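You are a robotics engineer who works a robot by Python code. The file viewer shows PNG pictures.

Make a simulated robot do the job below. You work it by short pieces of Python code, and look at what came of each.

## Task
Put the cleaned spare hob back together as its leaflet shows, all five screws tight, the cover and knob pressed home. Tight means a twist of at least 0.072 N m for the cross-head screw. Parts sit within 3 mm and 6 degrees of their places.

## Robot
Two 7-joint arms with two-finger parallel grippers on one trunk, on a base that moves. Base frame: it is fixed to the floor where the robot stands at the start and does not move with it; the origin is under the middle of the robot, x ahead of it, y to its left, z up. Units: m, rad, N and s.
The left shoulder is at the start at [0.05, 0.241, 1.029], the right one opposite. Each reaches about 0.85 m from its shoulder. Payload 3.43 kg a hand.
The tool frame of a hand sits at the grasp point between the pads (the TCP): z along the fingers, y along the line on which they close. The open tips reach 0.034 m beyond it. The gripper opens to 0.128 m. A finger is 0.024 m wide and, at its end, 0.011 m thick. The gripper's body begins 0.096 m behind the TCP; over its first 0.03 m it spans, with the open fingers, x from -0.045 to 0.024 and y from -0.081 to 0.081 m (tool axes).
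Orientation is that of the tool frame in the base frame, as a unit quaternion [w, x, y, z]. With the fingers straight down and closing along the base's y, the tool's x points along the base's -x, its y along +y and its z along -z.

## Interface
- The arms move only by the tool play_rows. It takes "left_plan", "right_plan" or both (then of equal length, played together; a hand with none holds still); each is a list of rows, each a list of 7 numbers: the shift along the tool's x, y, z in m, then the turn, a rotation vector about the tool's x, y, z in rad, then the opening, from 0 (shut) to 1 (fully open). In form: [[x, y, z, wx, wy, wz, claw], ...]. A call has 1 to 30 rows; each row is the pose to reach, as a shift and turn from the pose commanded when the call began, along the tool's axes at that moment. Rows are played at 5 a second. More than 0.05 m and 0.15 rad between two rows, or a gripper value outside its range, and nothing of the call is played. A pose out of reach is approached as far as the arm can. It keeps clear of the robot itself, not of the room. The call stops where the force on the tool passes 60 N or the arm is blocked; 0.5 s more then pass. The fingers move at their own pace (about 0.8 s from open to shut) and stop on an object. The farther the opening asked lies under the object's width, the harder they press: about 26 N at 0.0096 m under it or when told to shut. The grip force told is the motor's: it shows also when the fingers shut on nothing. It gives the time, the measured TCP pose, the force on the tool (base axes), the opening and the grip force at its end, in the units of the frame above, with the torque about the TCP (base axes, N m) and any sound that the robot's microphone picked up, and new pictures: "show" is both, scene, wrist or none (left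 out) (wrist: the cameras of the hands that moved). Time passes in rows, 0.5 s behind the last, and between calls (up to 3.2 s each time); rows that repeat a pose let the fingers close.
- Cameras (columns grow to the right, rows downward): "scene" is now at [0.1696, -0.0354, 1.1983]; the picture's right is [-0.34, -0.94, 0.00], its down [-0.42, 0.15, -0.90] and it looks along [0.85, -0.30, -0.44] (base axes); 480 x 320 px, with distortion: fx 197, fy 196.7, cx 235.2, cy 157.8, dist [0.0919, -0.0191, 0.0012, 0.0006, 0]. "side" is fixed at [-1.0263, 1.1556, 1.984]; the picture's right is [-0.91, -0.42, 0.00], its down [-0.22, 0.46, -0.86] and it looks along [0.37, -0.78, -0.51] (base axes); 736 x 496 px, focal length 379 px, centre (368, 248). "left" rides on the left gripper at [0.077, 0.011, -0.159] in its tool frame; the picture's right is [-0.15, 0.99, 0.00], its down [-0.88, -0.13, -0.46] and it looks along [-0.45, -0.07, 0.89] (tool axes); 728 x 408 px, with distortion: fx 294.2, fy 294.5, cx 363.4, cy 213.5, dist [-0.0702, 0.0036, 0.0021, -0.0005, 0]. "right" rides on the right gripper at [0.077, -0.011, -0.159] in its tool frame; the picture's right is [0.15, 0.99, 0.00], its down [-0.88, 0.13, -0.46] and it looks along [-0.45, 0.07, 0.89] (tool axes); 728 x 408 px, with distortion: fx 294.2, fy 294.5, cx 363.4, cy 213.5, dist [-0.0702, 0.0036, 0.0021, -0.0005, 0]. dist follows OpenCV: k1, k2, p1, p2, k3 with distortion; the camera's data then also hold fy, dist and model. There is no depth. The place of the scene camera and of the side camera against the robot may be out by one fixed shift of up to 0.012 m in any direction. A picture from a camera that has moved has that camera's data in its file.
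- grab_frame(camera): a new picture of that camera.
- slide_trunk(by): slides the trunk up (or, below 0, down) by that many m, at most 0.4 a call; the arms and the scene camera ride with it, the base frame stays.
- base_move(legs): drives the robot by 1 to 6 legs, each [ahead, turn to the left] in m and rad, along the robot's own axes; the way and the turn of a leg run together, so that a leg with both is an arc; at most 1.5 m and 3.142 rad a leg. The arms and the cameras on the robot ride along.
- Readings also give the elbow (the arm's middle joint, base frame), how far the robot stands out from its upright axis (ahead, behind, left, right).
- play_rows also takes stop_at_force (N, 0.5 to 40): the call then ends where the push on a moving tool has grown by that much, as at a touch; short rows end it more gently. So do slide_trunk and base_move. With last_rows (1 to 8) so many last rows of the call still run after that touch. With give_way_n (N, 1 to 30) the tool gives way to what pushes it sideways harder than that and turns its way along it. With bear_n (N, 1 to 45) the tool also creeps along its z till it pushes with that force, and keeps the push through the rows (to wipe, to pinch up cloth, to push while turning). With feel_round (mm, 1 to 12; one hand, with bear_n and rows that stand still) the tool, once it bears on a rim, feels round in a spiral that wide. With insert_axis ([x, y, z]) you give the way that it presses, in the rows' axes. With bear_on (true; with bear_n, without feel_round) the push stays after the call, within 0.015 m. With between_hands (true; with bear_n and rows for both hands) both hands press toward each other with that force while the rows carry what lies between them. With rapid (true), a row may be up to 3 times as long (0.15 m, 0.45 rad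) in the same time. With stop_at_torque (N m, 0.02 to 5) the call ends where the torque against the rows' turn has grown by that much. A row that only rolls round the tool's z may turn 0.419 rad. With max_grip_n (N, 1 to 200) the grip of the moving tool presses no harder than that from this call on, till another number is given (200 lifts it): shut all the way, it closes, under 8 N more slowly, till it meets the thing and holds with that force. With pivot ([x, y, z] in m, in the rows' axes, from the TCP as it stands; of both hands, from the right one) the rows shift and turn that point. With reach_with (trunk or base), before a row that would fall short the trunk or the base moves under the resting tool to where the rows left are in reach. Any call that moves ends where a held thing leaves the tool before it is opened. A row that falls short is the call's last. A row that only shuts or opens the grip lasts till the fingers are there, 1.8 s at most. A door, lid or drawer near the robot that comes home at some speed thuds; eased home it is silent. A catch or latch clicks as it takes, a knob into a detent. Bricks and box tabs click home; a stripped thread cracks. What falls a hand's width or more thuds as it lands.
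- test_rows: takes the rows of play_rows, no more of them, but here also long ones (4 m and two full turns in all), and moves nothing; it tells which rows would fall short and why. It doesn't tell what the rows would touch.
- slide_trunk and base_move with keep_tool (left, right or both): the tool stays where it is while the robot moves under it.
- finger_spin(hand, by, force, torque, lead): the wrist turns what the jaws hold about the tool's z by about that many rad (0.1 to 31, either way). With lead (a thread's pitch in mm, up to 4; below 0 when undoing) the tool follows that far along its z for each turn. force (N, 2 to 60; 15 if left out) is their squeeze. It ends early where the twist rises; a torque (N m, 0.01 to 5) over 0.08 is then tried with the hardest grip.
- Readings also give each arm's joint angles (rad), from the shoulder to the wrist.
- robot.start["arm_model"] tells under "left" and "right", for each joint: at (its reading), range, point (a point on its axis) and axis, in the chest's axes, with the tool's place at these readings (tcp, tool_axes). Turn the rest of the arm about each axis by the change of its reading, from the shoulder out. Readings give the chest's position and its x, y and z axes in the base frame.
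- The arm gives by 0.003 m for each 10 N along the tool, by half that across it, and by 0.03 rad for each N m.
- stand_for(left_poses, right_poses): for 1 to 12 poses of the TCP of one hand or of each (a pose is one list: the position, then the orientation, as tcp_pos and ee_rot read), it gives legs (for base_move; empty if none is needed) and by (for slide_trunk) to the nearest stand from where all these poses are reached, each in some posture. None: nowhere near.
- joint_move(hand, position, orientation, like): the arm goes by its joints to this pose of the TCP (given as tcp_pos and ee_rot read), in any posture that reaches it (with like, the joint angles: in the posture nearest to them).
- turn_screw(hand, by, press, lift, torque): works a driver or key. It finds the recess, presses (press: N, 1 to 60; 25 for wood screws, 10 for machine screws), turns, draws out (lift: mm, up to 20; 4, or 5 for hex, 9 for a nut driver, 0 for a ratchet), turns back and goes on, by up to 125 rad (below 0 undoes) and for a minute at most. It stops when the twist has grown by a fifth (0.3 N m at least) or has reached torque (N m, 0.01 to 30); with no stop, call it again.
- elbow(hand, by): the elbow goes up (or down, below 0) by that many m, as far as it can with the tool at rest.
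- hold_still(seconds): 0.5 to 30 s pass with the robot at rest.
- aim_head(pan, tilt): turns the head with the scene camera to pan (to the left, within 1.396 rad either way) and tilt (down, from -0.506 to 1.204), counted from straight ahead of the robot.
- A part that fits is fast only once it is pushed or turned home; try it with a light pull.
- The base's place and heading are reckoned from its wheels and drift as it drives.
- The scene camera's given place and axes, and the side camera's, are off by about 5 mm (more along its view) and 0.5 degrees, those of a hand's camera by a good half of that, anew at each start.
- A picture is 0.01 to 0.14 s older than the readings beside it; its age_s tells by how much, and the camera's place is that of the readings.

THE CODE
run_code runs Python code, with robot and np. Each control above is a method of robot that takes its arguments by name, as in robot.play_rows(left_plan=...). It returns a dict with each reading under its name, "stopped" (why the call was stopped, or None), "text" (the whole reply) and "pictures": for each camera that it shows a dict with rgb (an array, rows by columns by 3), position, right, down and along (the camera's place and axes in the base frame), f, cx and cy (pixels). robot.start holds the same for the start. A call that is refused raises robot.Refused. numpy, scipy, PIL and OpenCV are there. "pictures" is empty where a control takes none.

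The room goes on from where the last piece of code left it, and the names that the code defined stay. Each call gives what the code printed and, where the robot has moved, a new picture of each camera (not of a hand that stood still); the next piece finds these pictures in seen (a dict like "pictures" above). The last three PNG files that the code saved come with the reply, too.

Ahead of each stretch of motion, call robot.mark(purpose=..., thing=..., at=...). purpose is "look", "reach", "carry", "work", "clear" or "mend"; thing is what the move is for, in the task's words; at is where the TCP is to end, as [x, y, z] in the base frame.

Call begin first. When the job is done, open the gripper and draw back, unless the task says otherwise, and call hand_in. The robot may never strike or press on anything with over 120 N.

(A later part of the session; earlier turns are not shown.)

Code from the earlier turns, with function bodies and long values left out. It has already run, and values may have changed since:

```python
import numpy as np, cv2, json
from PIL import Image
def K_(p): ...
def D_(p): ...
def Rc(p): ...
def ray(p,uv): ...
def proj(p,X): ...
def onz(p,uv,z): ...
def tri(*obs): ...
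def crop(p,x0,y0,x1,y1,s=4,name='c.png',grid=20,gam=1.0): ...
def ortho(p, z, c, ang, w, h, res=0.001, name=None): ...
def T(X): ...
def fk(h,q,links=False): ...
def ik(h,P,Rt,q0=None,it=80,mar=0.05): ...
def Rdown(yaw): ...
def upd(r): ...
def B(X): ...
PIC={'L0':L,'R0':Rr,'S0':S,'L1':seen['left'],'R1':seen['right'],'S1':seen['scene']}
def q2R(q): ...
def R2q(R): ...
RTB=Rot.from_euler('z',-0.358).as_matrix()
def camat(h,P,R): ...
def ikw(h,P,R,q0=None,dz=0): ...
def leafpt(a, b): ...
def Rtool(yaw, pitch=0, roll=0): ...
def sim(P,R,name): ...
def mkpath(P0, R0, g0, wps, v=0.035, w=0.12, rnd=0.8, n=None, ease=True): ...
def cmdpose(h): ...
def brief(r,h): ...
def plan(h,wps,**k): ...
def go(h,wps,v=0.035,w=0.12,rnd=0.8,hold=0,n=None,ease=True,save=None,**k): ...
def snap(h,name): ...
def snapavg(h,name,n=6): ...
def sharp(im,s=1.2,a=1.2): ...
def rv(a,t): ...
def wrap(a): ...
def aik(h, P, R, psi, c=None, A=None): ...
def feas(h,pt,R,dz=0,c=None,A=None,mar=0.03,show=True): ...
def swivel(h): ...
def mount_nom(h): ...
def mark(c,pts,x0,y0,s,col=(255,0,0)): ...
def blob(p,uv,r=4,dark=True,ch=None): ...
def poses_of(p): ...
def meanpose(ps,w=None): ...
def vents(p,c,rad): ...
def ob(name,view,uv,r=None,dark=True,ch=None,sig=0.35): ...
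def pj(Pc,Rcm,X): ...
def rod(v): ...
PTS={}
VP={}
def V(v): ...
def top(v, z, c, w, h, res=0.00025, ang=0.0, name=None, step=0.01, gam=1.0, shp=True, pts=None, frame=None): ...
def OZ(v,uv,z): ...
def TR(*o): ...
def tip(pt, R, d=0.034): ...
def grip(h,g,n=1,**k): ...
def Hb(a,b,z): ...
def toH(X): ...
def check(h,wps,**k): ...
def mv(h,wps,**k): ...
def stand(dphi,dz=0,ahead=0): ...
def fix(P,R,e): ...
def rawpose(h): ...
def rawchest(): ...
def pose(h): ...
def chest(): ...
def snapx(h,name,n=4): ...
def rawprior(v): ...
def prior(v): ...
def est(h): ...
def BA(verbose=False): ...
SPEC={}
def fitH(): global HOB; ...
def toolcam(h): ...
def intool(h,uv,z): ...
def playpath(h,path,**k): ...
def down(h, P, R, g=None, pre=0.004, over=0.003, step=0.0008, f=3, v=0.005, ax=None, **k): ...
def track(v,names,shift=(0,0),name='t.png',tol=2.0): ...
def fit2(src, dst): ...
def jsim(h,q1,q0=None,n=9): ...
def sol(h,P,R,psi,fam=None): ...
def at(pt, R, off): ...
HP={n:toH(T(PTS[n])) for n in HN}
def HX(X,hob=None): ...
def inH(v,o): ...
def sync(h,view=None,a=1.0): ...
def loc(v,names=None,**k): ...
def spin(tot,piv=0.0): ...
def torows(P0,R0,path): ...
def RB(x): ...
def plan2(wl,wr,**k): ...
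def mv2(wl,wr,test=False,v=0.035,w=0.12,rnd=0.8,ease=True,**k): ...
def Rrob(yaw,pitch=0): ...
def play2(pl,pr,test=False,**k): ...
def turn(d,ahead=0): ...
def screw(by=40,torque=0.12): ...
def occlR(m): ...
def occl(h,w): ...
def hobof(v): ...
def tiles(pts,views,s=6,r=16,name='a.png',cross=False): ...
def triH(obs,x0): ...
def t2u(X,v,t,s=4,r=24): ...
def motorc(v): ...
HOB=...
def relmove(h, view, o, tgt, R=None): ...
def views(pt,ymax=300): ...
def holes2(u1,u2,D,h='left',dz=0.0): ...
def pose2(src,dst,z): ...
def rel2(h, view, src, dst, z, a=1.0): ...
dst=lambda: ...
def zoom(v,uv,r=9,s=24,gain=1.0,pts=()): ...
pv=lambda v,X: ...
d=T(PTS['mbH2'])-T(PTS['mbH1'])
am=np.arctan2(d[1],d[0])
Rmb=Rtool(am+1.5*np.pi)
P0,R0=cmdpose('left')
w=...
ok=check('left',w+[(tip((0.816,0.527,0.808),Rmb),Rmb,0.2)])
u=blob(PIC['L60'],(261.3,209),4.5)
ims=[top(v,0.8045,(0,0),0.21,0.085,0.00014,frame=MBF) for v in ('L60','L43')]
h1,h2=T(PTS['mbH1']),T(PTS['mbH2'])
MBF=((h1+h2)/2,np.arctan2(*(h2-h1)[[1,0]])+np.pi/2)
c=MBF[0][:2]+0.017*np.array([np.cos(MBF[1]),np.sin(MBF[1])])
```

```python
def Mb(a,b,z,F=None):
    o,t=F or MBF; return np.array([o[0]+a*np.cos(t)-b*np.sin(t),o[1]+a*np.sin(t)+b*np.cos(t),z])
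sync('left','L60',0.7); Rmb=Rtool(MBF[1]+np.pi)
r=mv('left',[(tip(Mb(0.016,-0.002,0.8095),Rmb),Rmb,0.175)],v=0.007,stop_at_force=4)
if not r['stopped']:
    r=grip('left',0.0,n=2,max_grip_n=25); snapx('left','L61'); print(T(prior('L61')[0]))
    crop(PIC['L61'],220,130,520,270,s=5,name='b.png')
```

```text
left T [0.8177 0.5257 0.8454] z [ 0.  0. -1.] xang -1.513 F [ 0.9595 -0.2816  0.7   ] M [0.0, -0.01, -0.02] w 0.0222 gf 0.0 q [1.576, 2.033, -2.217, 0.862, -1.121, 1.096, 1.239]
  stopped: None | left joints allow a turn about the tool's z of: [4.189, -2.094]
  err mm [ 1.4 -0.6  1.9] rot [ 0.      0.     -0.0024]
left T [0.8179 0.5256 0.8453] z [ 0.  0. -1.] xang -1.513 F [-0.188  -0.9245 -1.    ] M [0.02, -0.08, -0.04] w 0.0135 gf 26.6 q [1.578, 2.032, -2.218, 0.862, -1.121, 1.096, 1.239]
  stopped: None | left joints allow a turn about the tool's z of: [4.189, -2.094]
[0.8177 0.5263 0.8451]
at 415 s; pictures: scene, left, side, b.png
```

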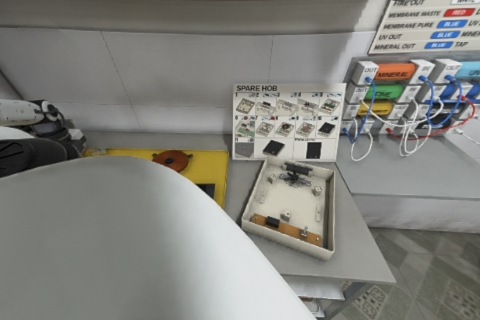

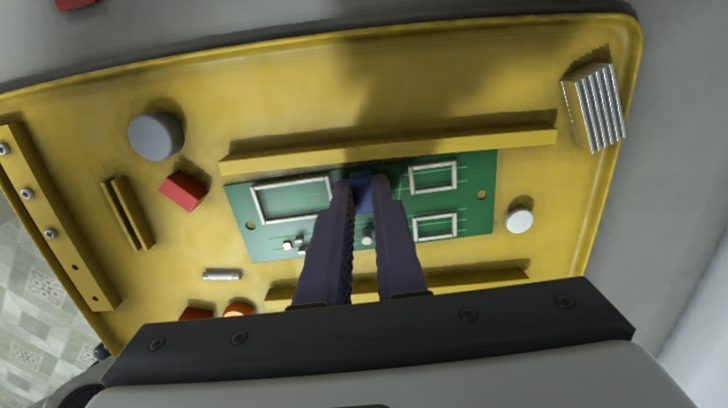

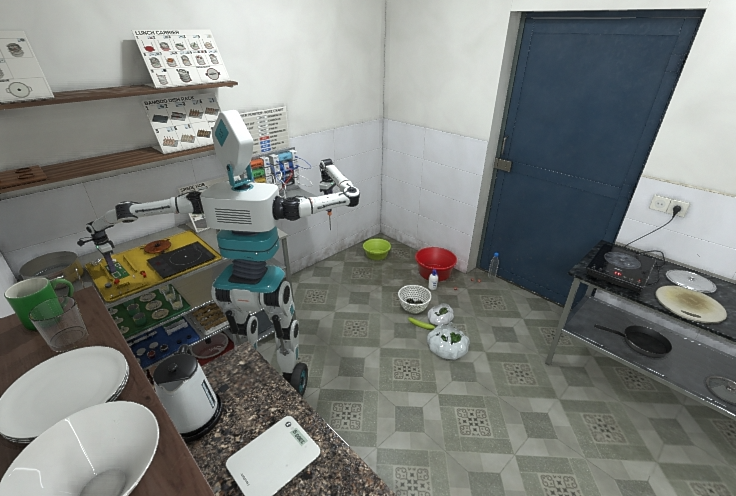

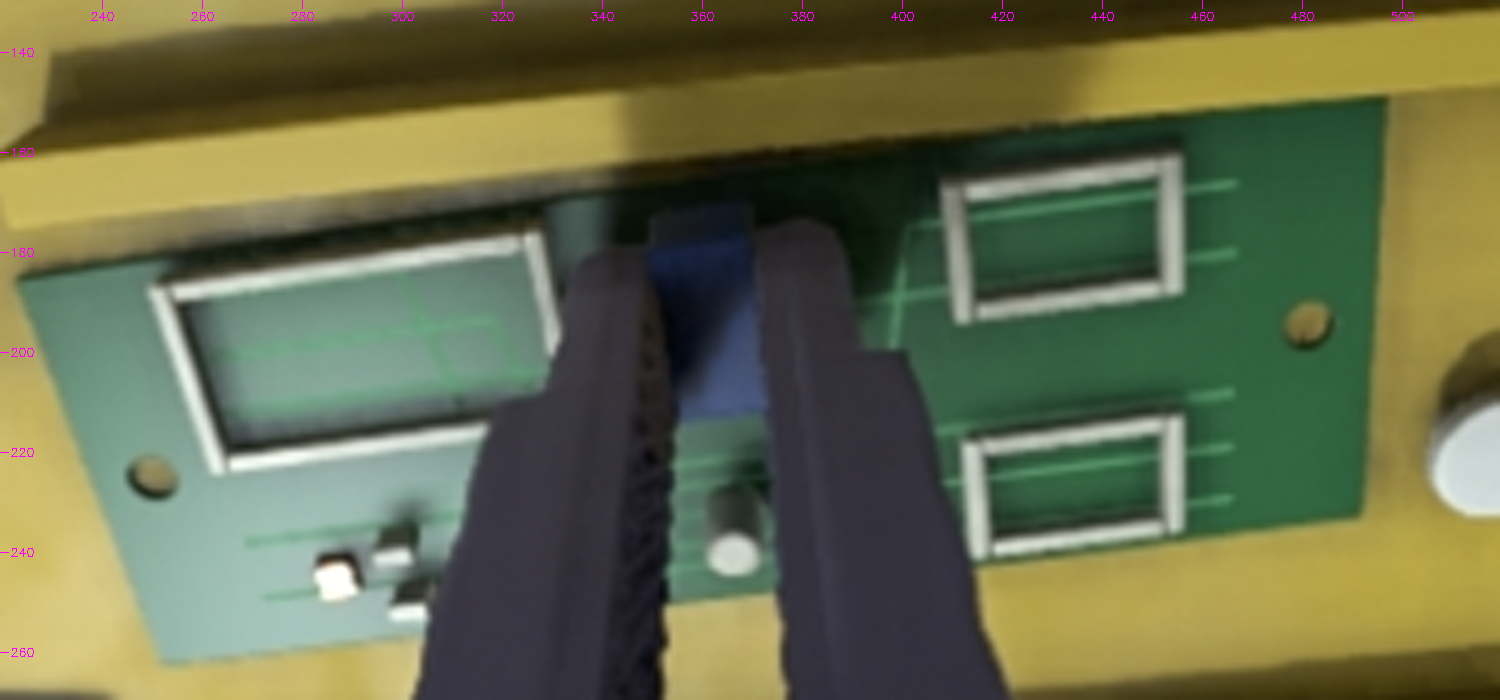

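```python
mT=holes2((250.2,225),(481.2,194.4),0.176); print(mT)
dstm=lambda:[Hb(*HP['mL']),Hb(*HP['mR'])]
Pe,Re,ae=pose2(mT,dstm(),0.815); print(T(Pe),ae)
P0,R0=cmdpose('left')
w=[(P0+[0,0,0.055],R0,0),(B((0.80,0.43,0.935)),Rtool(4.5),0),(B((0.765,-0.09,0.945)),Rtool(3.0),0),(Pe+[0,0,0.08],Re,0),(Pe+[0,0,0.021],Re,0)]
ok=check('left',w+[(Pe,Re,0)],v=0.03); print(ok)
if ok:
    robot.mark(purpose='carry',thing='main board',at=Pe.tolist())
    r=mv('left',w,v=0.03,w=0.1); snapx('left','L62'); loc('L62',names=['postF','postR','postL','vent2','vent3','vent4','vent1'])
    crop(PIC['L62'],220,130,520,270,s=5,name='b.png')
```

```text
(array([-0.0168, -0.0902,  0.0414]), array([-0.0166,  0.0858,  0.0414]))
[ 0.7528 -0.1979  0.8564] 2.82397014379271
True
left T [ 0.7528 -0.1967  0.8754] z [ 0.008  0.    -1.   ] xang 2.828 F [-0.4333 -0.2689 -0.6   ] M [0.01, 0.02, -0.01] w 0.0135 gf 26.2 q [1.192, 0.82, -1.351, 1.511, -1.833, 1.496, 1.25]
  stopped: None | left joints allow a turn about the tool's z of: [4.189, -1.745]
  err mm [ 0.   1.1 -2. ] rot [ 0.0001 -0.008   0.0039]
  dropped vent1
  dropped vent4
L62 hob moved [ 0.6  0.6 -1.9] view [-0.  -0.  -0.2] res [0.  0.2 0.3 0.1] HOB [ 0.7687 -0.1999] -0.3181
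at 422 s; pictures: scene, left, side, t.png, b.png
```

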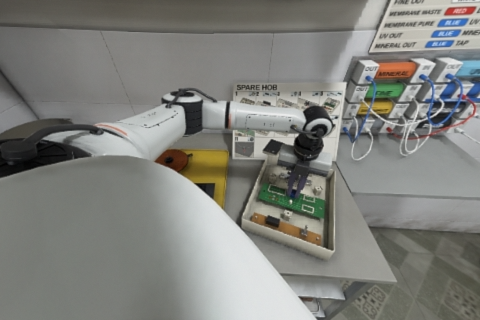

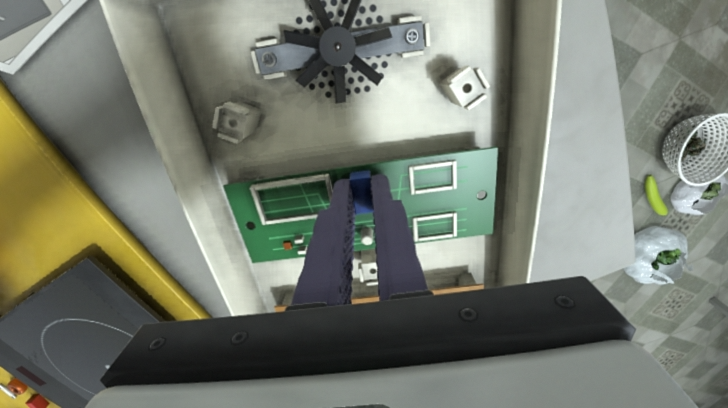

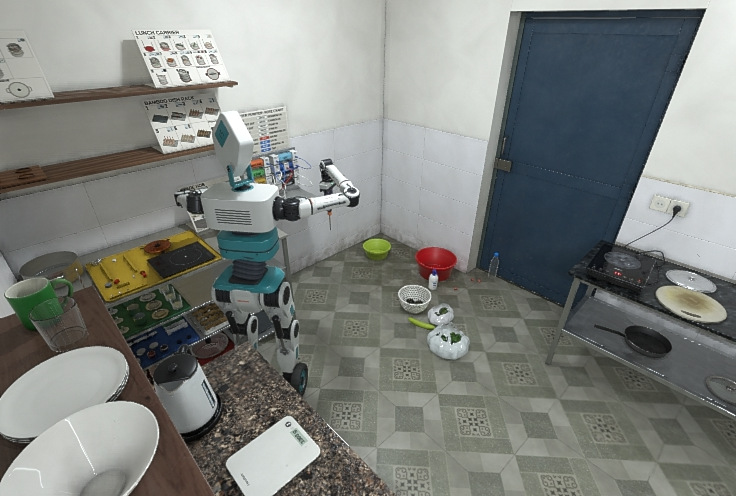

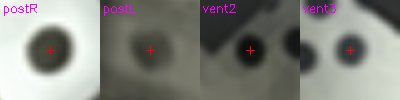

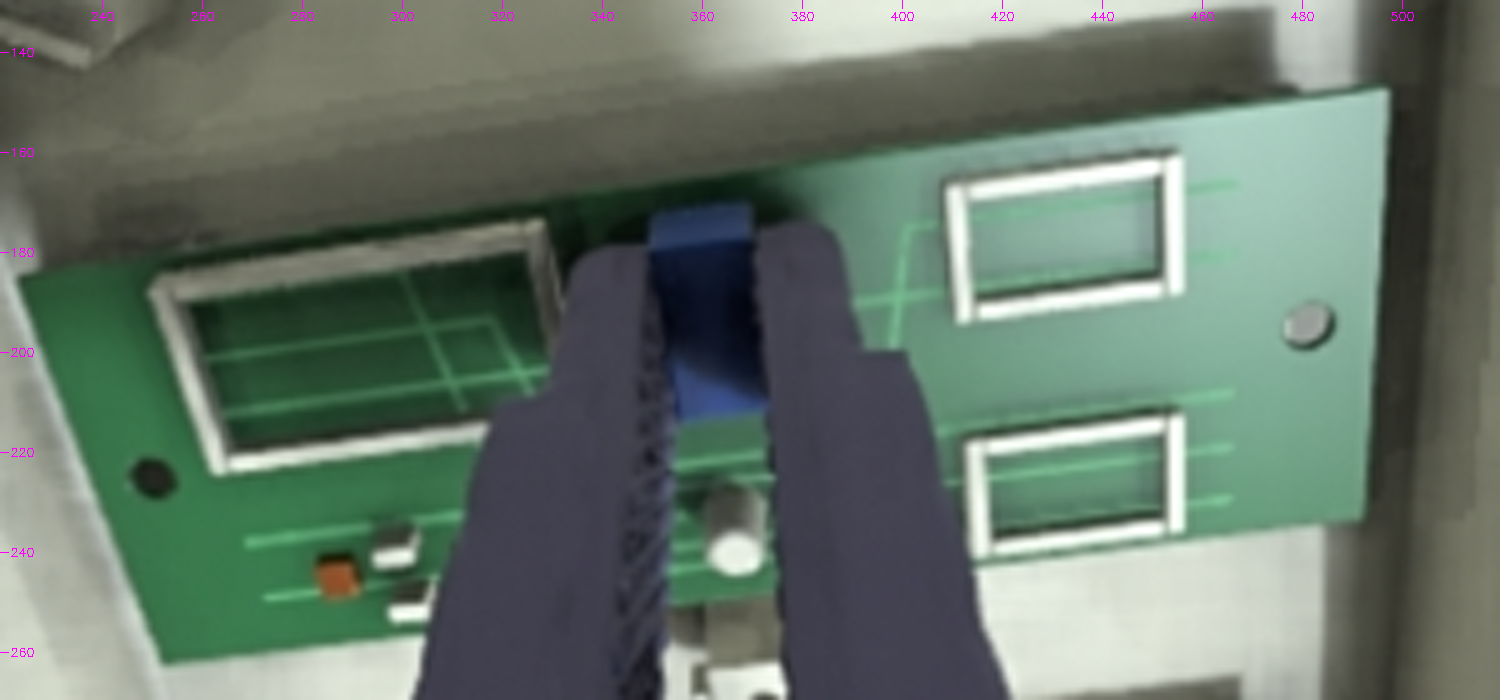

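```python
mT=holes2((250.3,225.3),(481.4,194.5),0.176); print([inH('L62',x) for x in mT])
P,R=rel2('left','L62',mT,dstm(),0.8265,0.7)
r=mv('left',[(P,R,0)],v=0.002,stop_at_force=4); snapx('left','L63'); loc('L63',names=['postR','postL','vent2','vent3'])
print([inH('L63',x) for x in mT], RTB.T@VP['L63'][1][:,2])
Image.fromarray(np.hstack([zoom('L63',(250.3,225.3),gain=2.0,pts=[pv('L63',HP['mL'])]),zoom('L63',(481.4,194.5),pts=[pv('L63',HP['mR'])])])).save('a.png')
```

```text
[array([-32.594 ,  88.169 , 834.8291]), array([-31.4159, -87.8256, 834.1143])]
left T [ 0.7527 -0.1967  0.8674] z [ 0.002  0.    -1.   ] xang 2.821 F [-0.1759 -0.3861 -0.6   ] M [0.01, -0.01, 0.0] w 0.0135 gf 25.9 q [1.18, 0.817, -1.354, 1.496, -1.833, 1.48, 1.23]
  stopped: None | left joints allow a turn about the tool's z of: [4.189, -1.745]
  err mm [-0.5  1.1 -1.4] rot [ 0.0009 -0.0085  0.0024]
L63 hob moved [-0.5 -0.1  0.1] view [ 0.  -0.  -0.3] res [0.  0.3 0.3 0. ] HOB [ 0.7682 -0.2   ] -0.318
[array([-31.9042,  88.7103, 826.9121]), array([-32.1341, -87.2894, 826.6716])] [ 0.0028  0.0005 -1.    ]
at 423 s; pictures: scene, left, side, t.png, a.png
```

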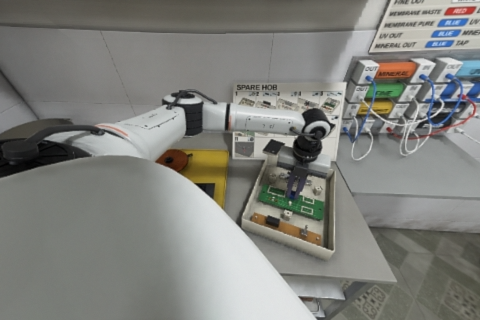

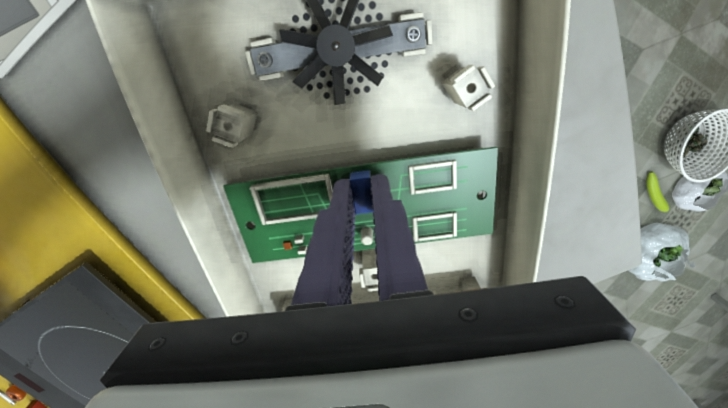

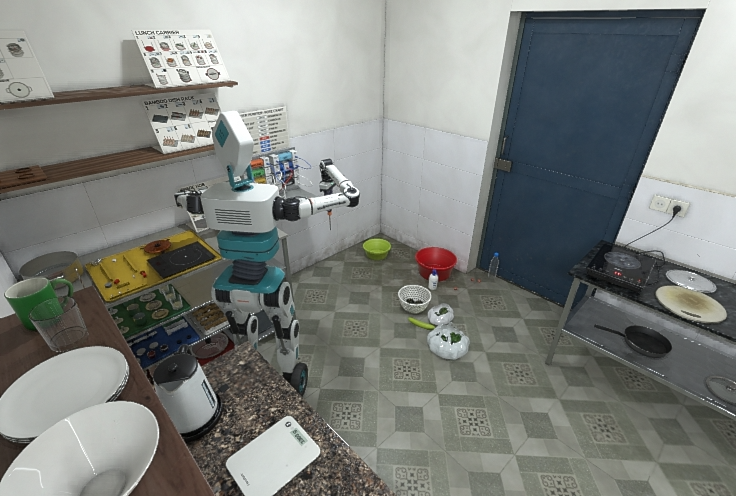

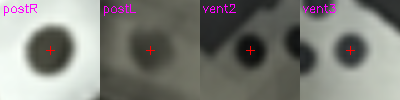

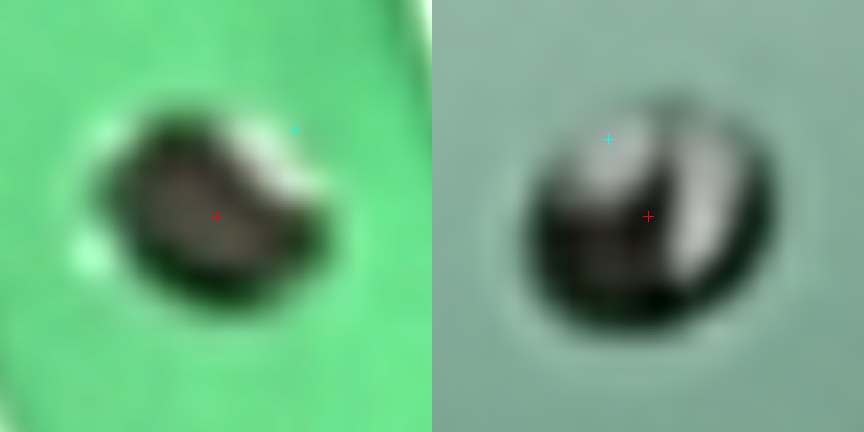

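```python
P,R=rel2('left','L63',mT,dstm(),0.815,0.8)
r=down('left',P,R,0,pre=0.008,over=0.0035,step=0.0008,f=4.5,v=0.002)
snapx('left','L64'); loc('L64',names=['postR','postL','vent2','vent3']); print([inH('L64',x) for x in mT])
crop(PIC['L64'],220,130,520,270,s=5,name='b.png')
```

```text
left T [ 0.7525 -0.197   0.8559] z [-0.006 -0.    -1.   ] xang 2.819 F [0.0943 0.8894 0.    ] M [-0.07, -0.01, 0.01] w 0.0135 gf 26.1 q [1.161, 0.805, -1.358, 1.471, -1.838, 1.457, 1.22]
  stopped: stopped in row 18 (left hand): the force on the tool changed by as much as was asked; the commanded pose now lies on the row's line, as far along as the tool got | left joints allow a turn about the tool's z of: [4.189, -1.745] / stopped in row 18 (left hand): the force on the tool changed by as much as was asked; the commanded pose now lies on the row's line, as far along as the tool got
L64 hob moved [-0.1  0.5 -0.6] view [-0.  -0.  -0.5] res [0.1 0.2 0.2 0.1] HOB [ 0.7681 -0.1995] -0.3187
[array([-32.1034,  87.4579, 814.968 ]), array([-32.1968, -88.5418, 815.2876])]
at 427 s; pictures: scene, left, side, t.png, b.png
```

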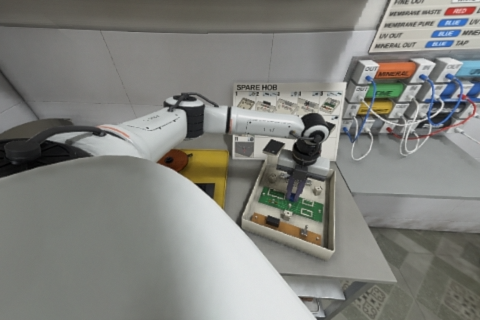

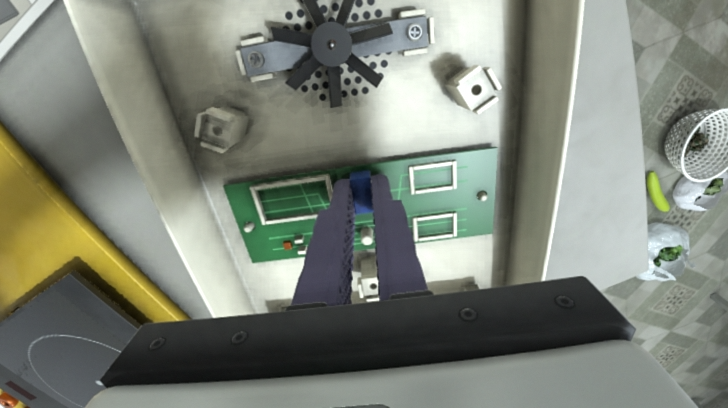

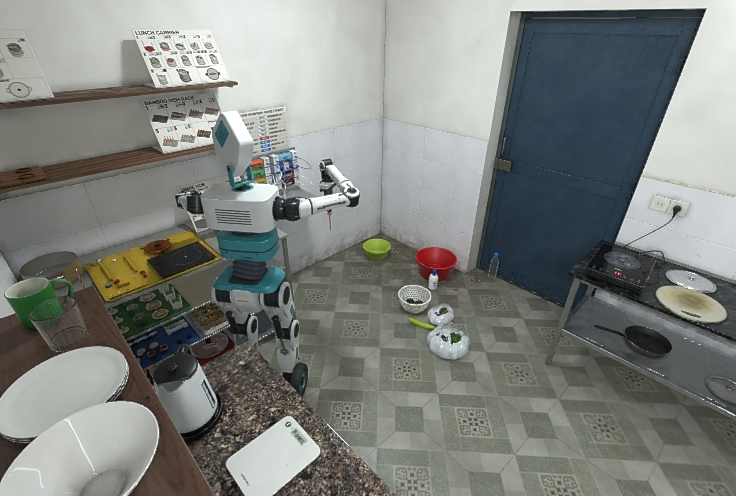

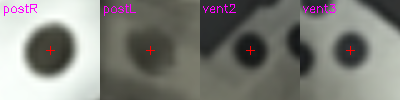

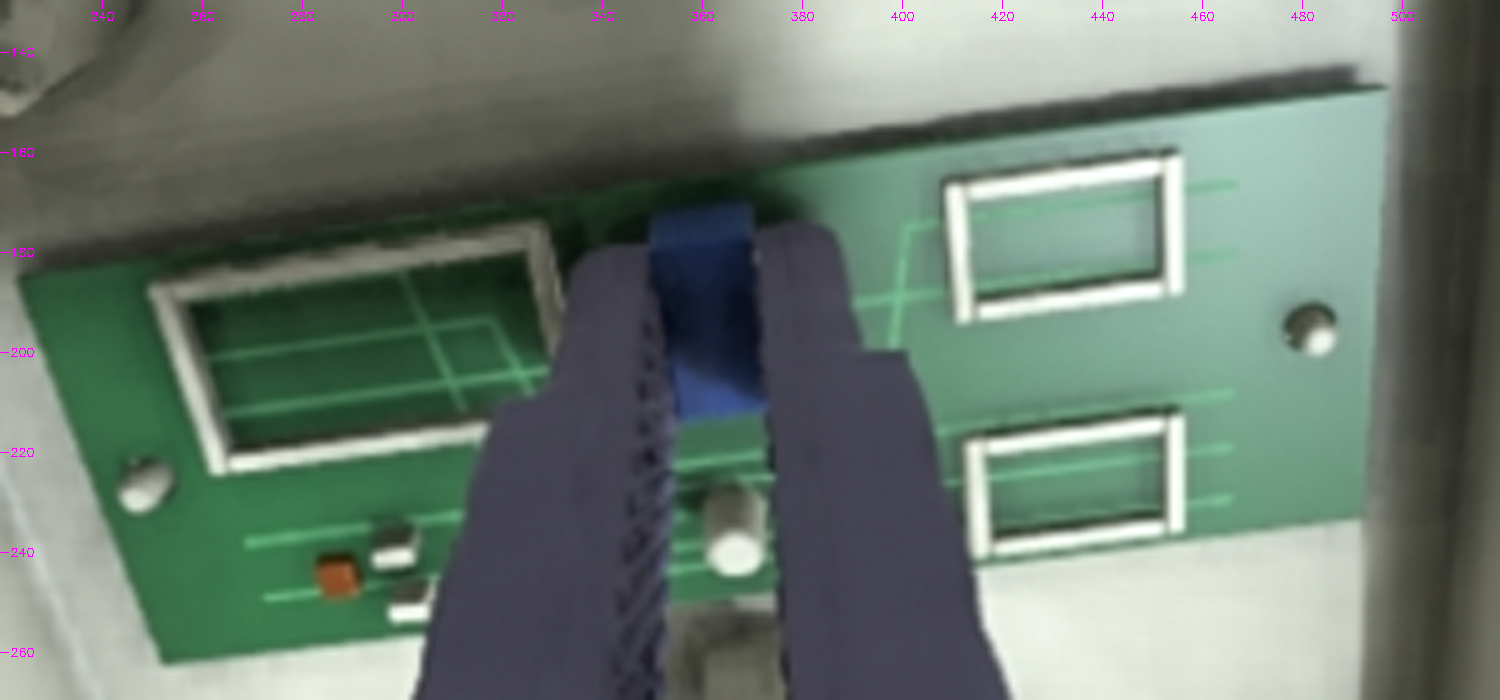

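```python
track('L61',['scr2','scr3']); track('L55',['tabL']); BA()
def multi(vs,zs,c,w,h,res,name,frame=None,**k):
    Image.fromarray(np.vstack([np.hstack([top(v,z,c,w,h,res,frame=(hobof(v) if frame=='H' else frame),**k) for v in vs]) for z in zs])).save(name)
multi(('L6','L7','L21','L54','L60'),(0.816,0.820),(0.673,0.415),0.045,0.08,0.00015,'a.png')
multi(('L6','L7','L21','L60','L61'),(0.820,0.823),(0.688,0.56),0.08,0.05,0.00025,'b.png')
multi(('L6','L7','L21','L54','L60','L61'),(0.804,),(0.692,0.46),0.03,0.05,0.00012,'c.png')
```

```text
L61 {'scr2': (0.8, 0.6), 'scr3': (1.0, 0.8)}
L55 {'tabL': (-0.2, 0.7)}
mountL [ 3.05  0.57  3.73 -3.61 -0.5  -3.85 -0.26] +- [0.34 0.27 0.5 ] R [ 2.51 -1.48 -3.28 -0.01  1.27 -4.19 -0.48] chi2 80.8 dof 256 ep [-0.2  1.1 -3.8] [0.4 1.  1.3]
at 427 s; pictures: a.png, b.png, c.png
```

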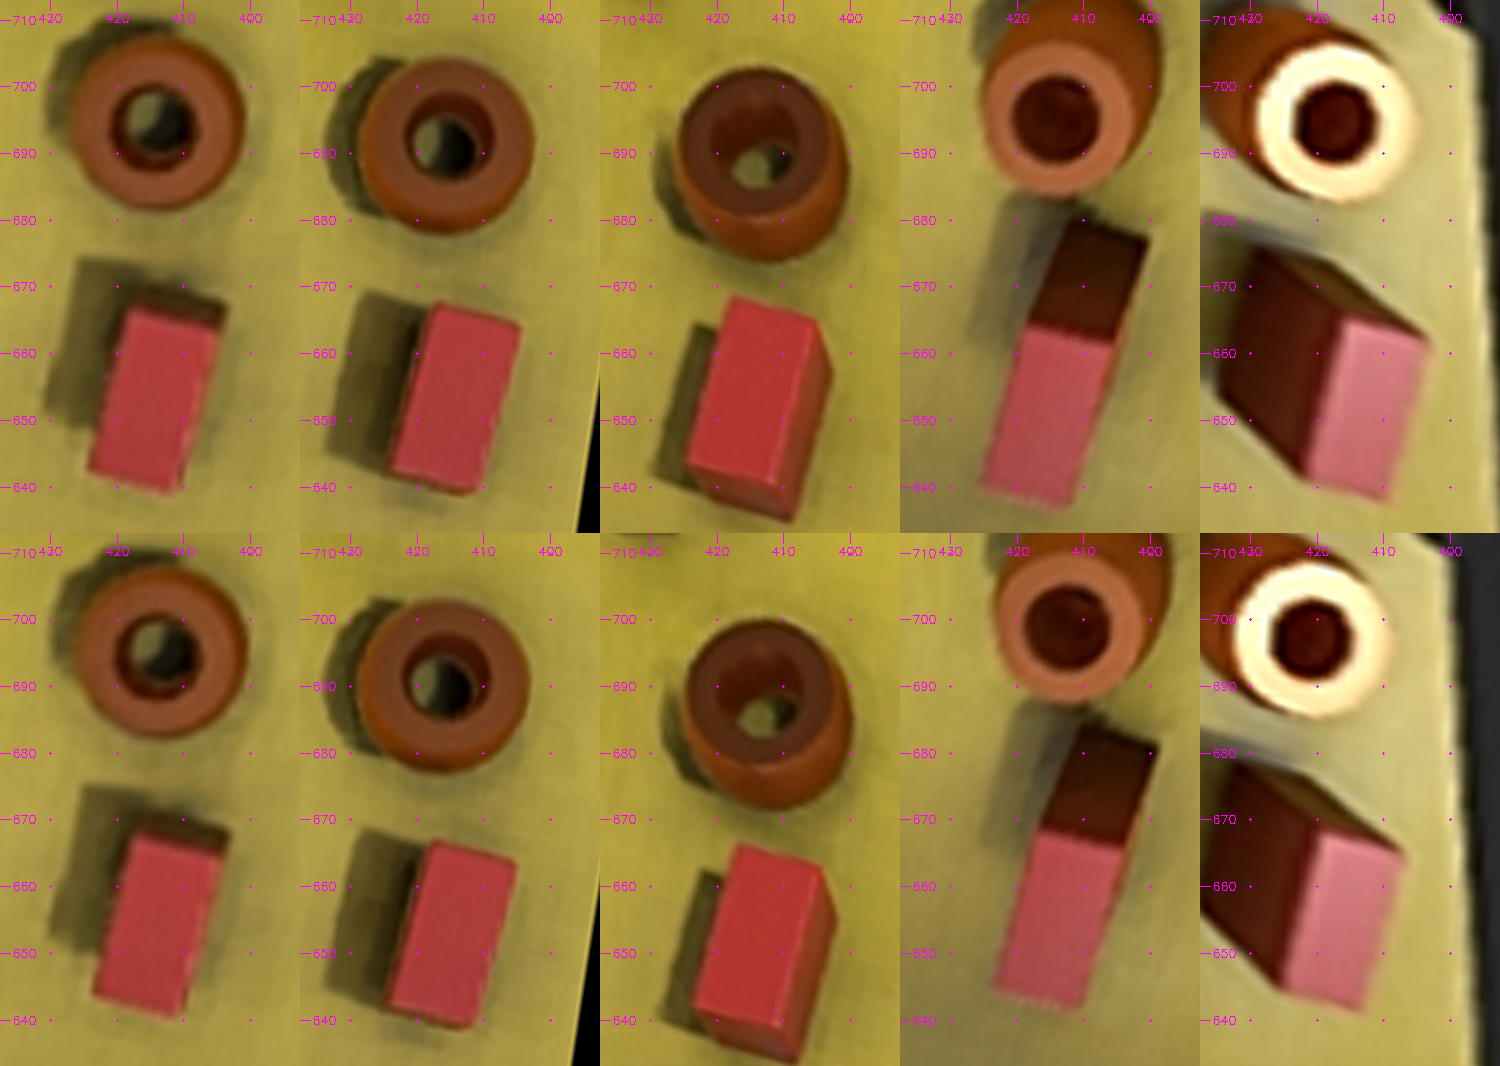

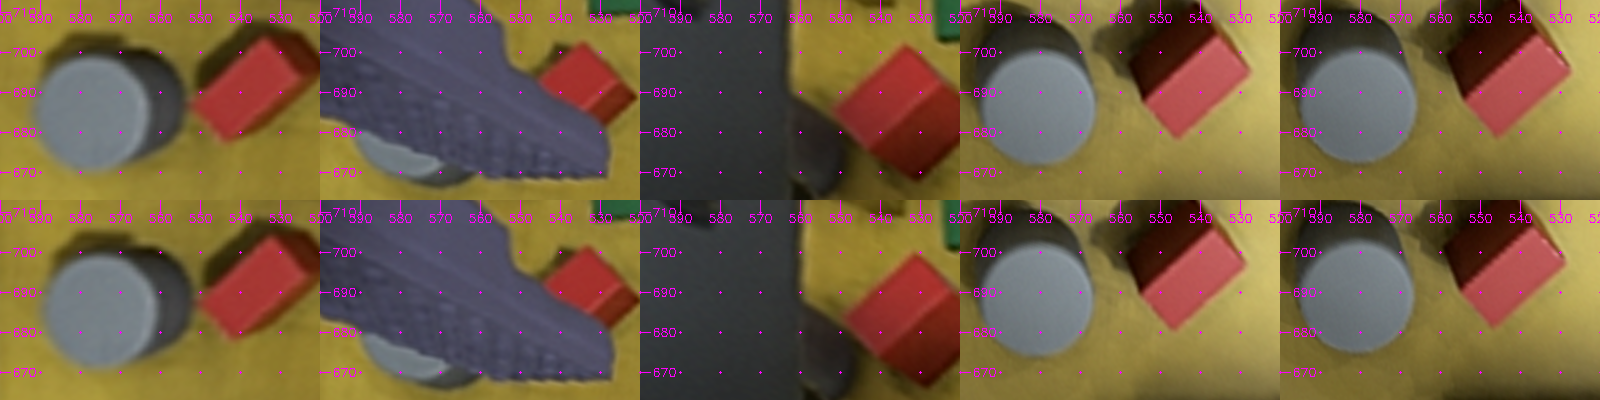

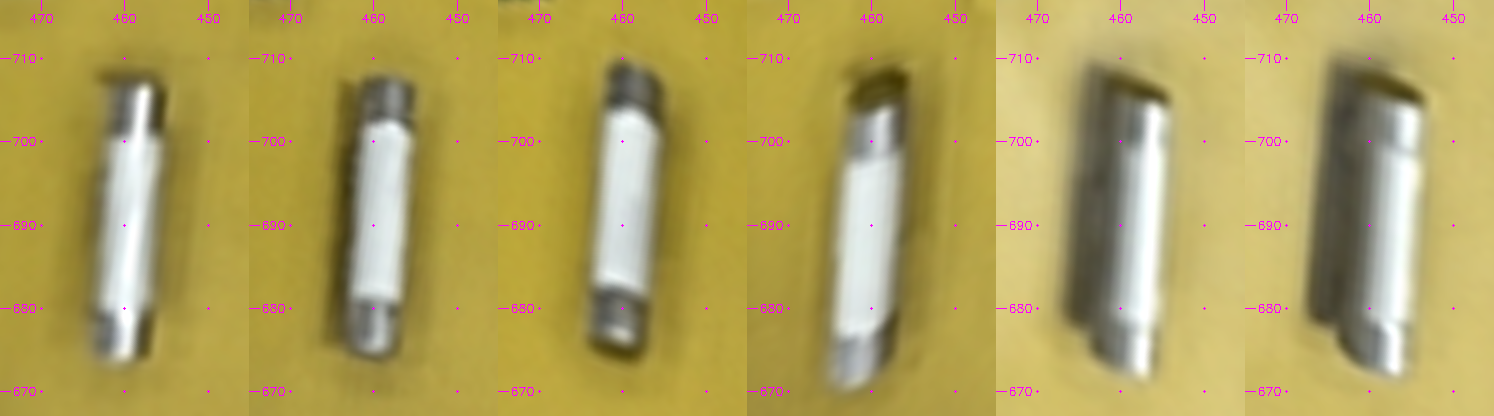

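```python
views((0.965,0.57,0.82))
multi(('L25','L10','L6','L60','L61'),(0.820,0.825),(0.963,0.575),0.075,0.075,0.00025,'a.png')
multi(('L25','L6','L43','L54','L60','L61'),(0.812,0.816),(0.932,0.497),0.04,0.04,0.00016,'b.png')
multi(('L6','L43','L54','L60'),(0.806,0.811,0.817),(-0.02,0.03),0.09,0.035,0.00022,'c.png',frame=MBF)
```

```text
L6 [0.739 0.372 1.106] [204. 274.] 0.415 True
L7 [0.625 0.443 1.061] [ 68. 257.] 0.436 True
L8 [0.626 0.446 1.024] [ 33. 273.] 0.415 False
L9 [0.627 0.445 1.069] [ 69. 249.] 0.438 True
R2 [ 0.309 -0.434  1.204] [256.   3.] 1.26 True
L60 [0.824 0.607 1.029] [567. 110.] 0.255 True
L61 [0.824 0.607 1.001] [593. 117.] 0.232 True
at 427 s; pictures: a.png, b.png, c.png
```

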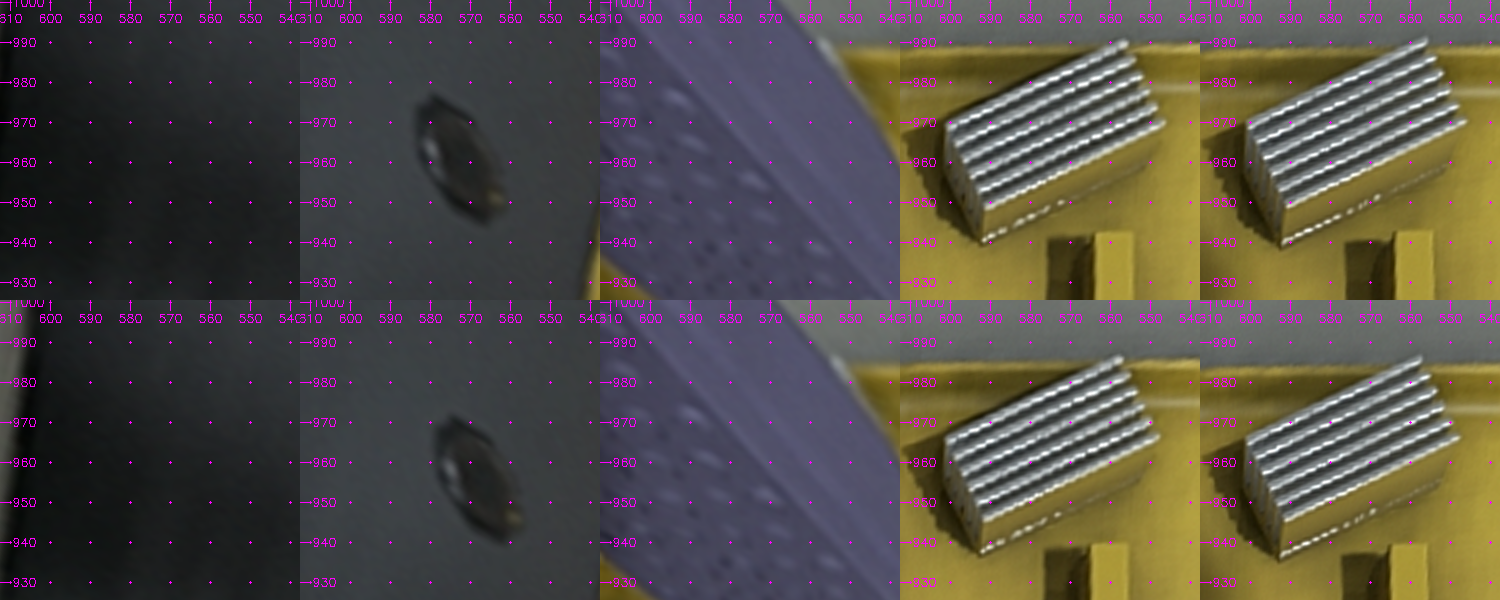

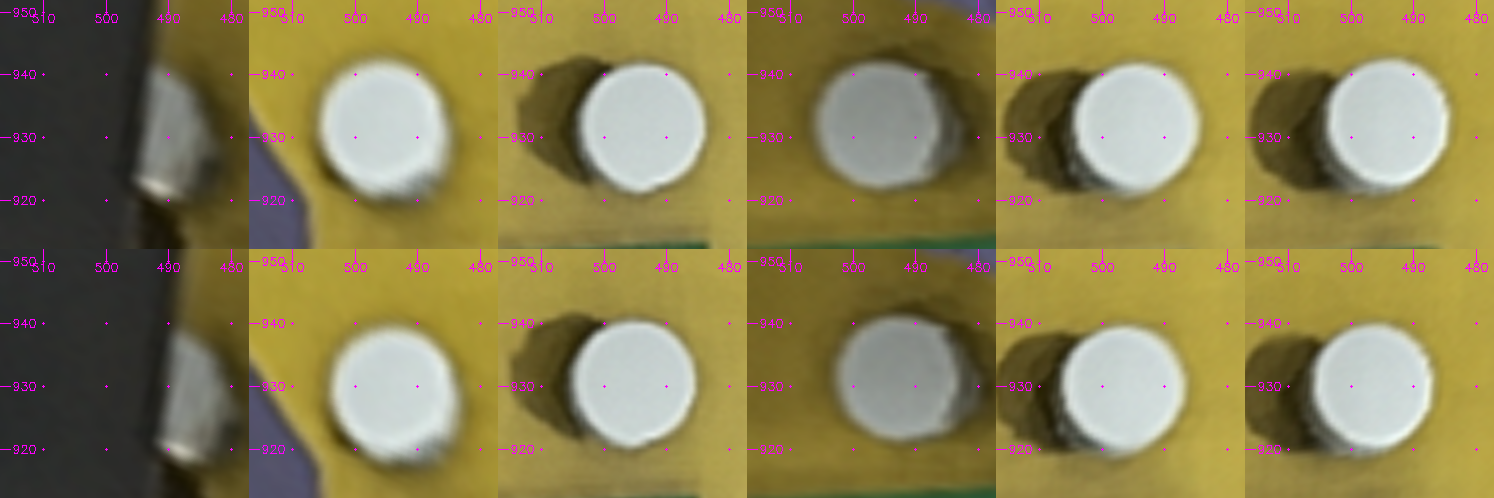

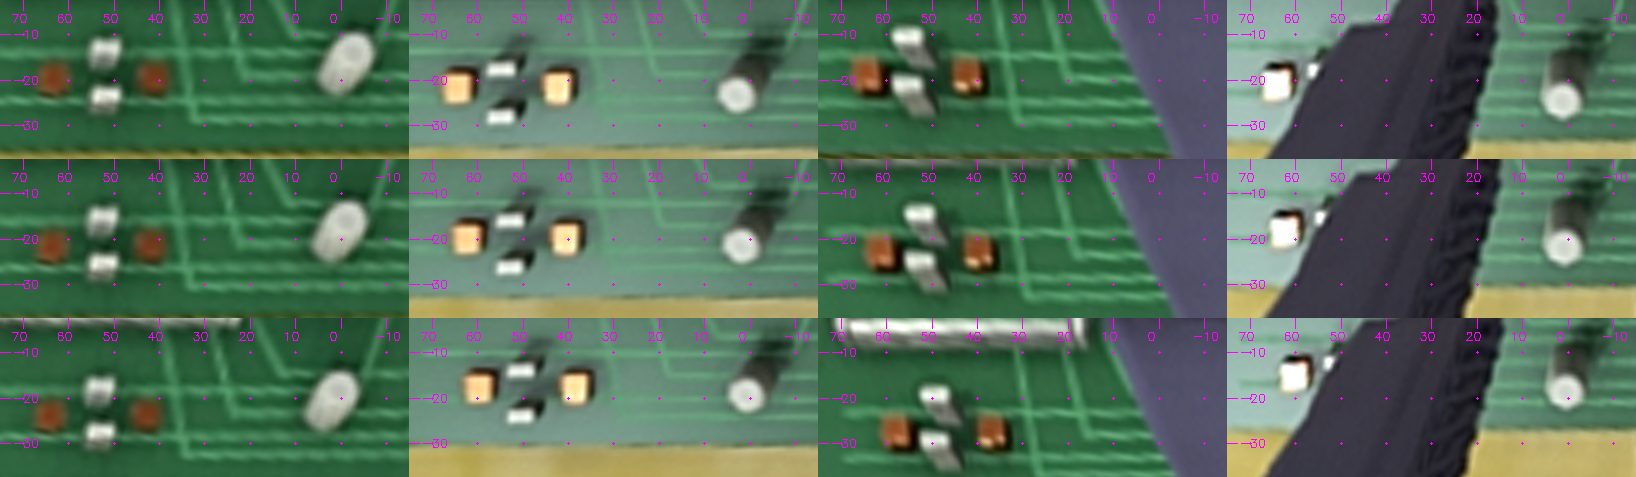

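```python
HSc=np.array([0.970,0.5735]); ah=np.radians(115.3); eh=np.array([np.cos(ah-np.pi/2),np.sin(ah-np.pi/2)])
sync('left','L64'); P0,R0=cmdpose('left')
for pit in (0.25,0.3,0.35,0.4,0.45,0.5):
    Rh=Rtool(ah+np.pi/2,-pit); pt=np.r_[HSc-0.006*eh,0.8125]
    w=[(P0+[0,0,0.07],R0,0.2),(tip((0.77,-0.08,0.91),Rtool(2.95)),Rtool(2.95),0.3),(tip((0.88,0.42,0.90),Rtool(3.45,-pit*0.7)),Rtool(3.45,-pit*0.7),0.46),(tip(pt+[-0.02,-0.01,0.06],Rh),Rh,0.46),(tip(pt+[0,0,0.025],Rh),Rh,0.46),(tip(pt,Rh),Rh,0.46)]
    print(pit,feas('left',T(tip(pt,Rh)),Rh),feas('left',T(tip(pt+[0,0,0.03],Rh)),Rh),check('left',w))
```

```text
TEST 29 left hand would fall short: row 27, 28, 29 (row 27: joint 3 at its end (1 is at the shoulder); short by 0.028 m and 0.0 rad; no clear posture reaches the last pose from here; it does with the tool turned by [0.052, -0.524, 0.0] rad about the base axes; with reach_with the robot looks for a place from which the rows are in reach)
0.25 ...................|.................. ...................|.................. False
TEST 29 left hand would fall short: row 27, 28, 29 (row 27: joint 3 at its end (1 is at the shoulder); short by 0.015 m and 0.0 rad; no clear posture reaches the last pose from here; it does with the tool turned by [0.384, -0.332, 0.105] rad about the base axes; with reach_with the robot looks for a place from which the rows are in reach)
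0.3 ...................|.................. ...................|.................. False
TEST 29 left hand would fall short: row 28, 29 (row 28: joint 3 at its end (1 is at the shoulder); short by 0.017 m and 0.0 rad; the last pose is in reach with the trunk moved by -0.05 m; with reach_with the robot looks for a place from which the rows are in reach)
0.35 ...................|.................. ...................|.................. False
0.4 Baaaa.......aaaa...|.BBBBBBBaaaaaaaBBB .........aaaaaaa...|.BBBBBBBBBBb...... True
0.45 aBa.......aaaaa....|.BBBBBBBBBBa.....a bbBaaaaaaaaaaaa....|.BBBBBBBBbbbbbbbbb True
0.5 .b......aaaaaaa....|.BBBBBBBBBBb...... bbBBaaaaaaaaaaa....|.BBBBBBBBbbbbbbbbb True
at 427 s; pictures: scene, side
```

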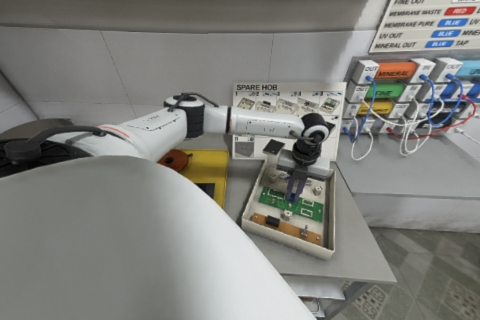

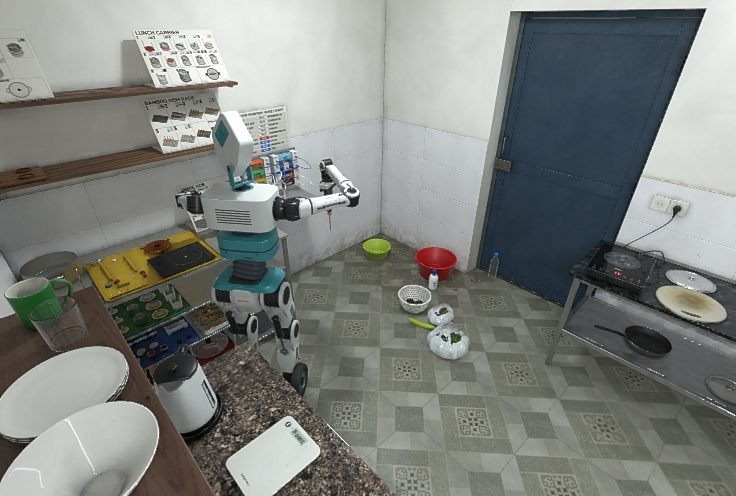

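```python
pit=0.46; Rh=Rtool(ah+np.pi/2,-pit); pt=np.r_[HSc-0.006*eh,0.8125]
Rhh=Rtool(HOB[1]+np.pi,-pit); print(feas('left',T(tip(Hb(-0.022,0.05,0.826),Rhh)),Rhh))
w=[(P0+[0,0,0.07],R0,0.175),(tip((0.77,-0.08,0.91),Rtool(2.95)),Rtool(2.95),0.3),(tip((0.88,0.42,0.90),Rtool(3.45,-pit*0.7)),Rtool(3.45,-pit*0.7),0.46),(tip(pt+[-0.015,-0.008,0.06],Rh),Rh,0.46),(tip(pt+[-0.004,-0.002,0.03],Rh),Rh,0.46)]
ok=check('left',w+[(tip(pt,Rh),Rh,0.46)]); print(ok)
if ok:
    robot.mark(purpose='clear',thing='main board',at=(P0+[0,0,0.07]).tolist())
    r=grip('left',0.175)
    robot.mark(purpose='reach',thing='heat sink',at=tip(pt,Rh).tolist())
    r=mv('left',w); snapx('left','L65'); P,R=prior('L65'); print(T(P+0.034*R[:,2]))
    multi(('L60','L65'),(0.820,),(0.965,0.56),0.13,0.09,0.00018,'a.png',pts=[HSc])
```

```text
................aa.|....aaaaaaaa......
True
left T [ 0.7523 -0.197   0.8558] z [-0.006 -0.    -1.   ] xang 2.819 F [-0.3625  0.3982 -0.5   ] M [0.02, -0.01, -0.02] w 0.0221 gf 0.0 q [1.161, 0.805, -1.358, 1.473, -1.838, 1.457, 1.22]
  stopped: None | left joints allow a turn about the tool's z of: [4.189, -1.745]
left T [0.947  0.5622 0.8731] z [ 0.405  0.186 -0.895] xang -2.702 F [-0.1994 -0.6085 -0.8   ] M [0.02, -0.02, 0.0] w 0.0582 gf 0.0 q [1.756, 1.934, -2.285, 0.686, -1.192, 0.723, 0.038]
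  stopped: None | left joints allow a turn about the tool's z of: [2.967, -3.142]
  err mm [ 0.1 -0.3  0.1] rot [-0.002  -0.0033 -0.0039]
[0.9605 0.568  0.8431]
at 434 s; pictures: scene, left, side, a.png
```

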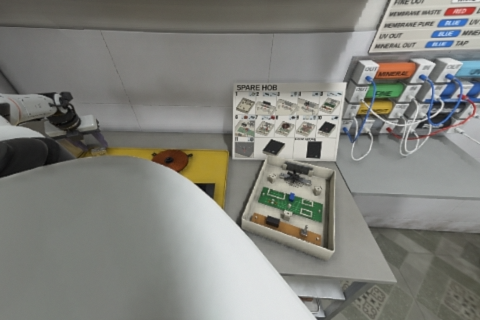

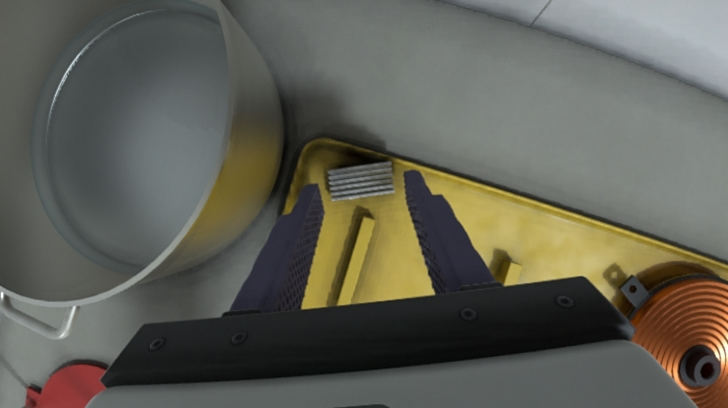

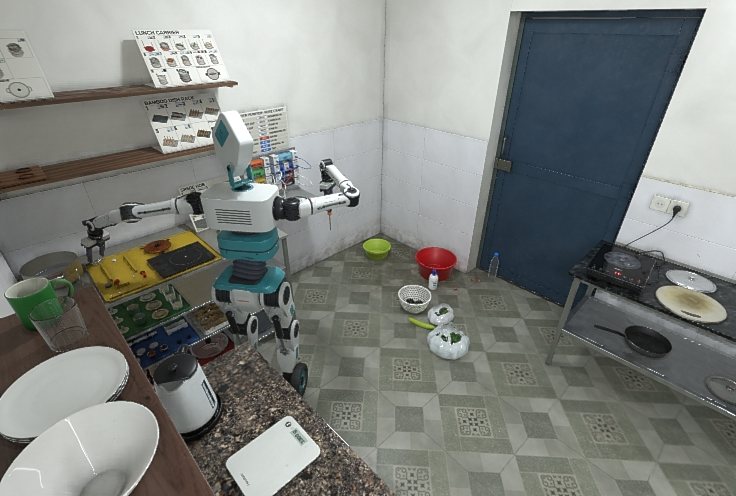

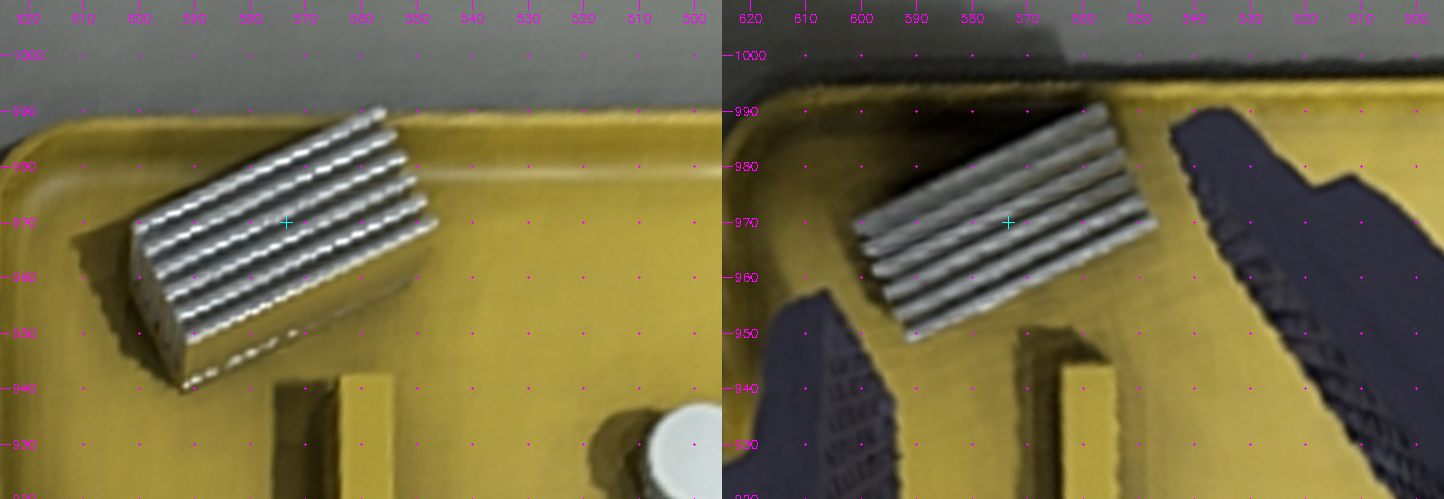

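```python
sync('left',None,0.7)
r=mv('left',[(tip(pt,Rh),Rh,0.46)],v=0.007,stop_at_force=4)
if not r['stopped']:
    r=grip('left',0.0,n=2,max_grip_n=20); snapx('left','L66'); P,R=prior('L66'); print(T(P+0.034*R[:,2]))
    multi(('L66',),(0.820,),(0.965,0.57),0.10,0.07,0.0001,'a.png',pts=[HSc])
```

```text
left T [0.9514 0.5658 0.8439] z [ 0.407  0.188 -0.894] xang -2.700 F [ 0.0822  0.3511 -0.1   ] M [0.05, 0.04, 0.01] w 0.0582 gf 0.0 q [2.138, 1.922, -2.513, 0.511, -1.276, 0.75, -0.056]
  stopped: None | left joints allow a turn about the tool's z of: [2.967, -2.967]
  err mm [0.4 1.3 0.9] rot [-0.0015 -0.0057 -0.0019]
left T [0.9514 0.5653 0.844 ] z [ 0.404  0.189 -0.895] xang -2.701 F [-0.562  -0.2102 -0.6   ] M [0.03, 0.02, 0.01] w 0.0493 gf 17.9 q [2.135, 1.922, -2.513, 0.515, -1.276, 0.749, -0.051]
  stopped: None | left joints allow a turn about the tool's z of: [2.967, -2.967]
[0.9656 0.5711 0.8139]
at 438 s; pictures: scene, left, side, a.png
```

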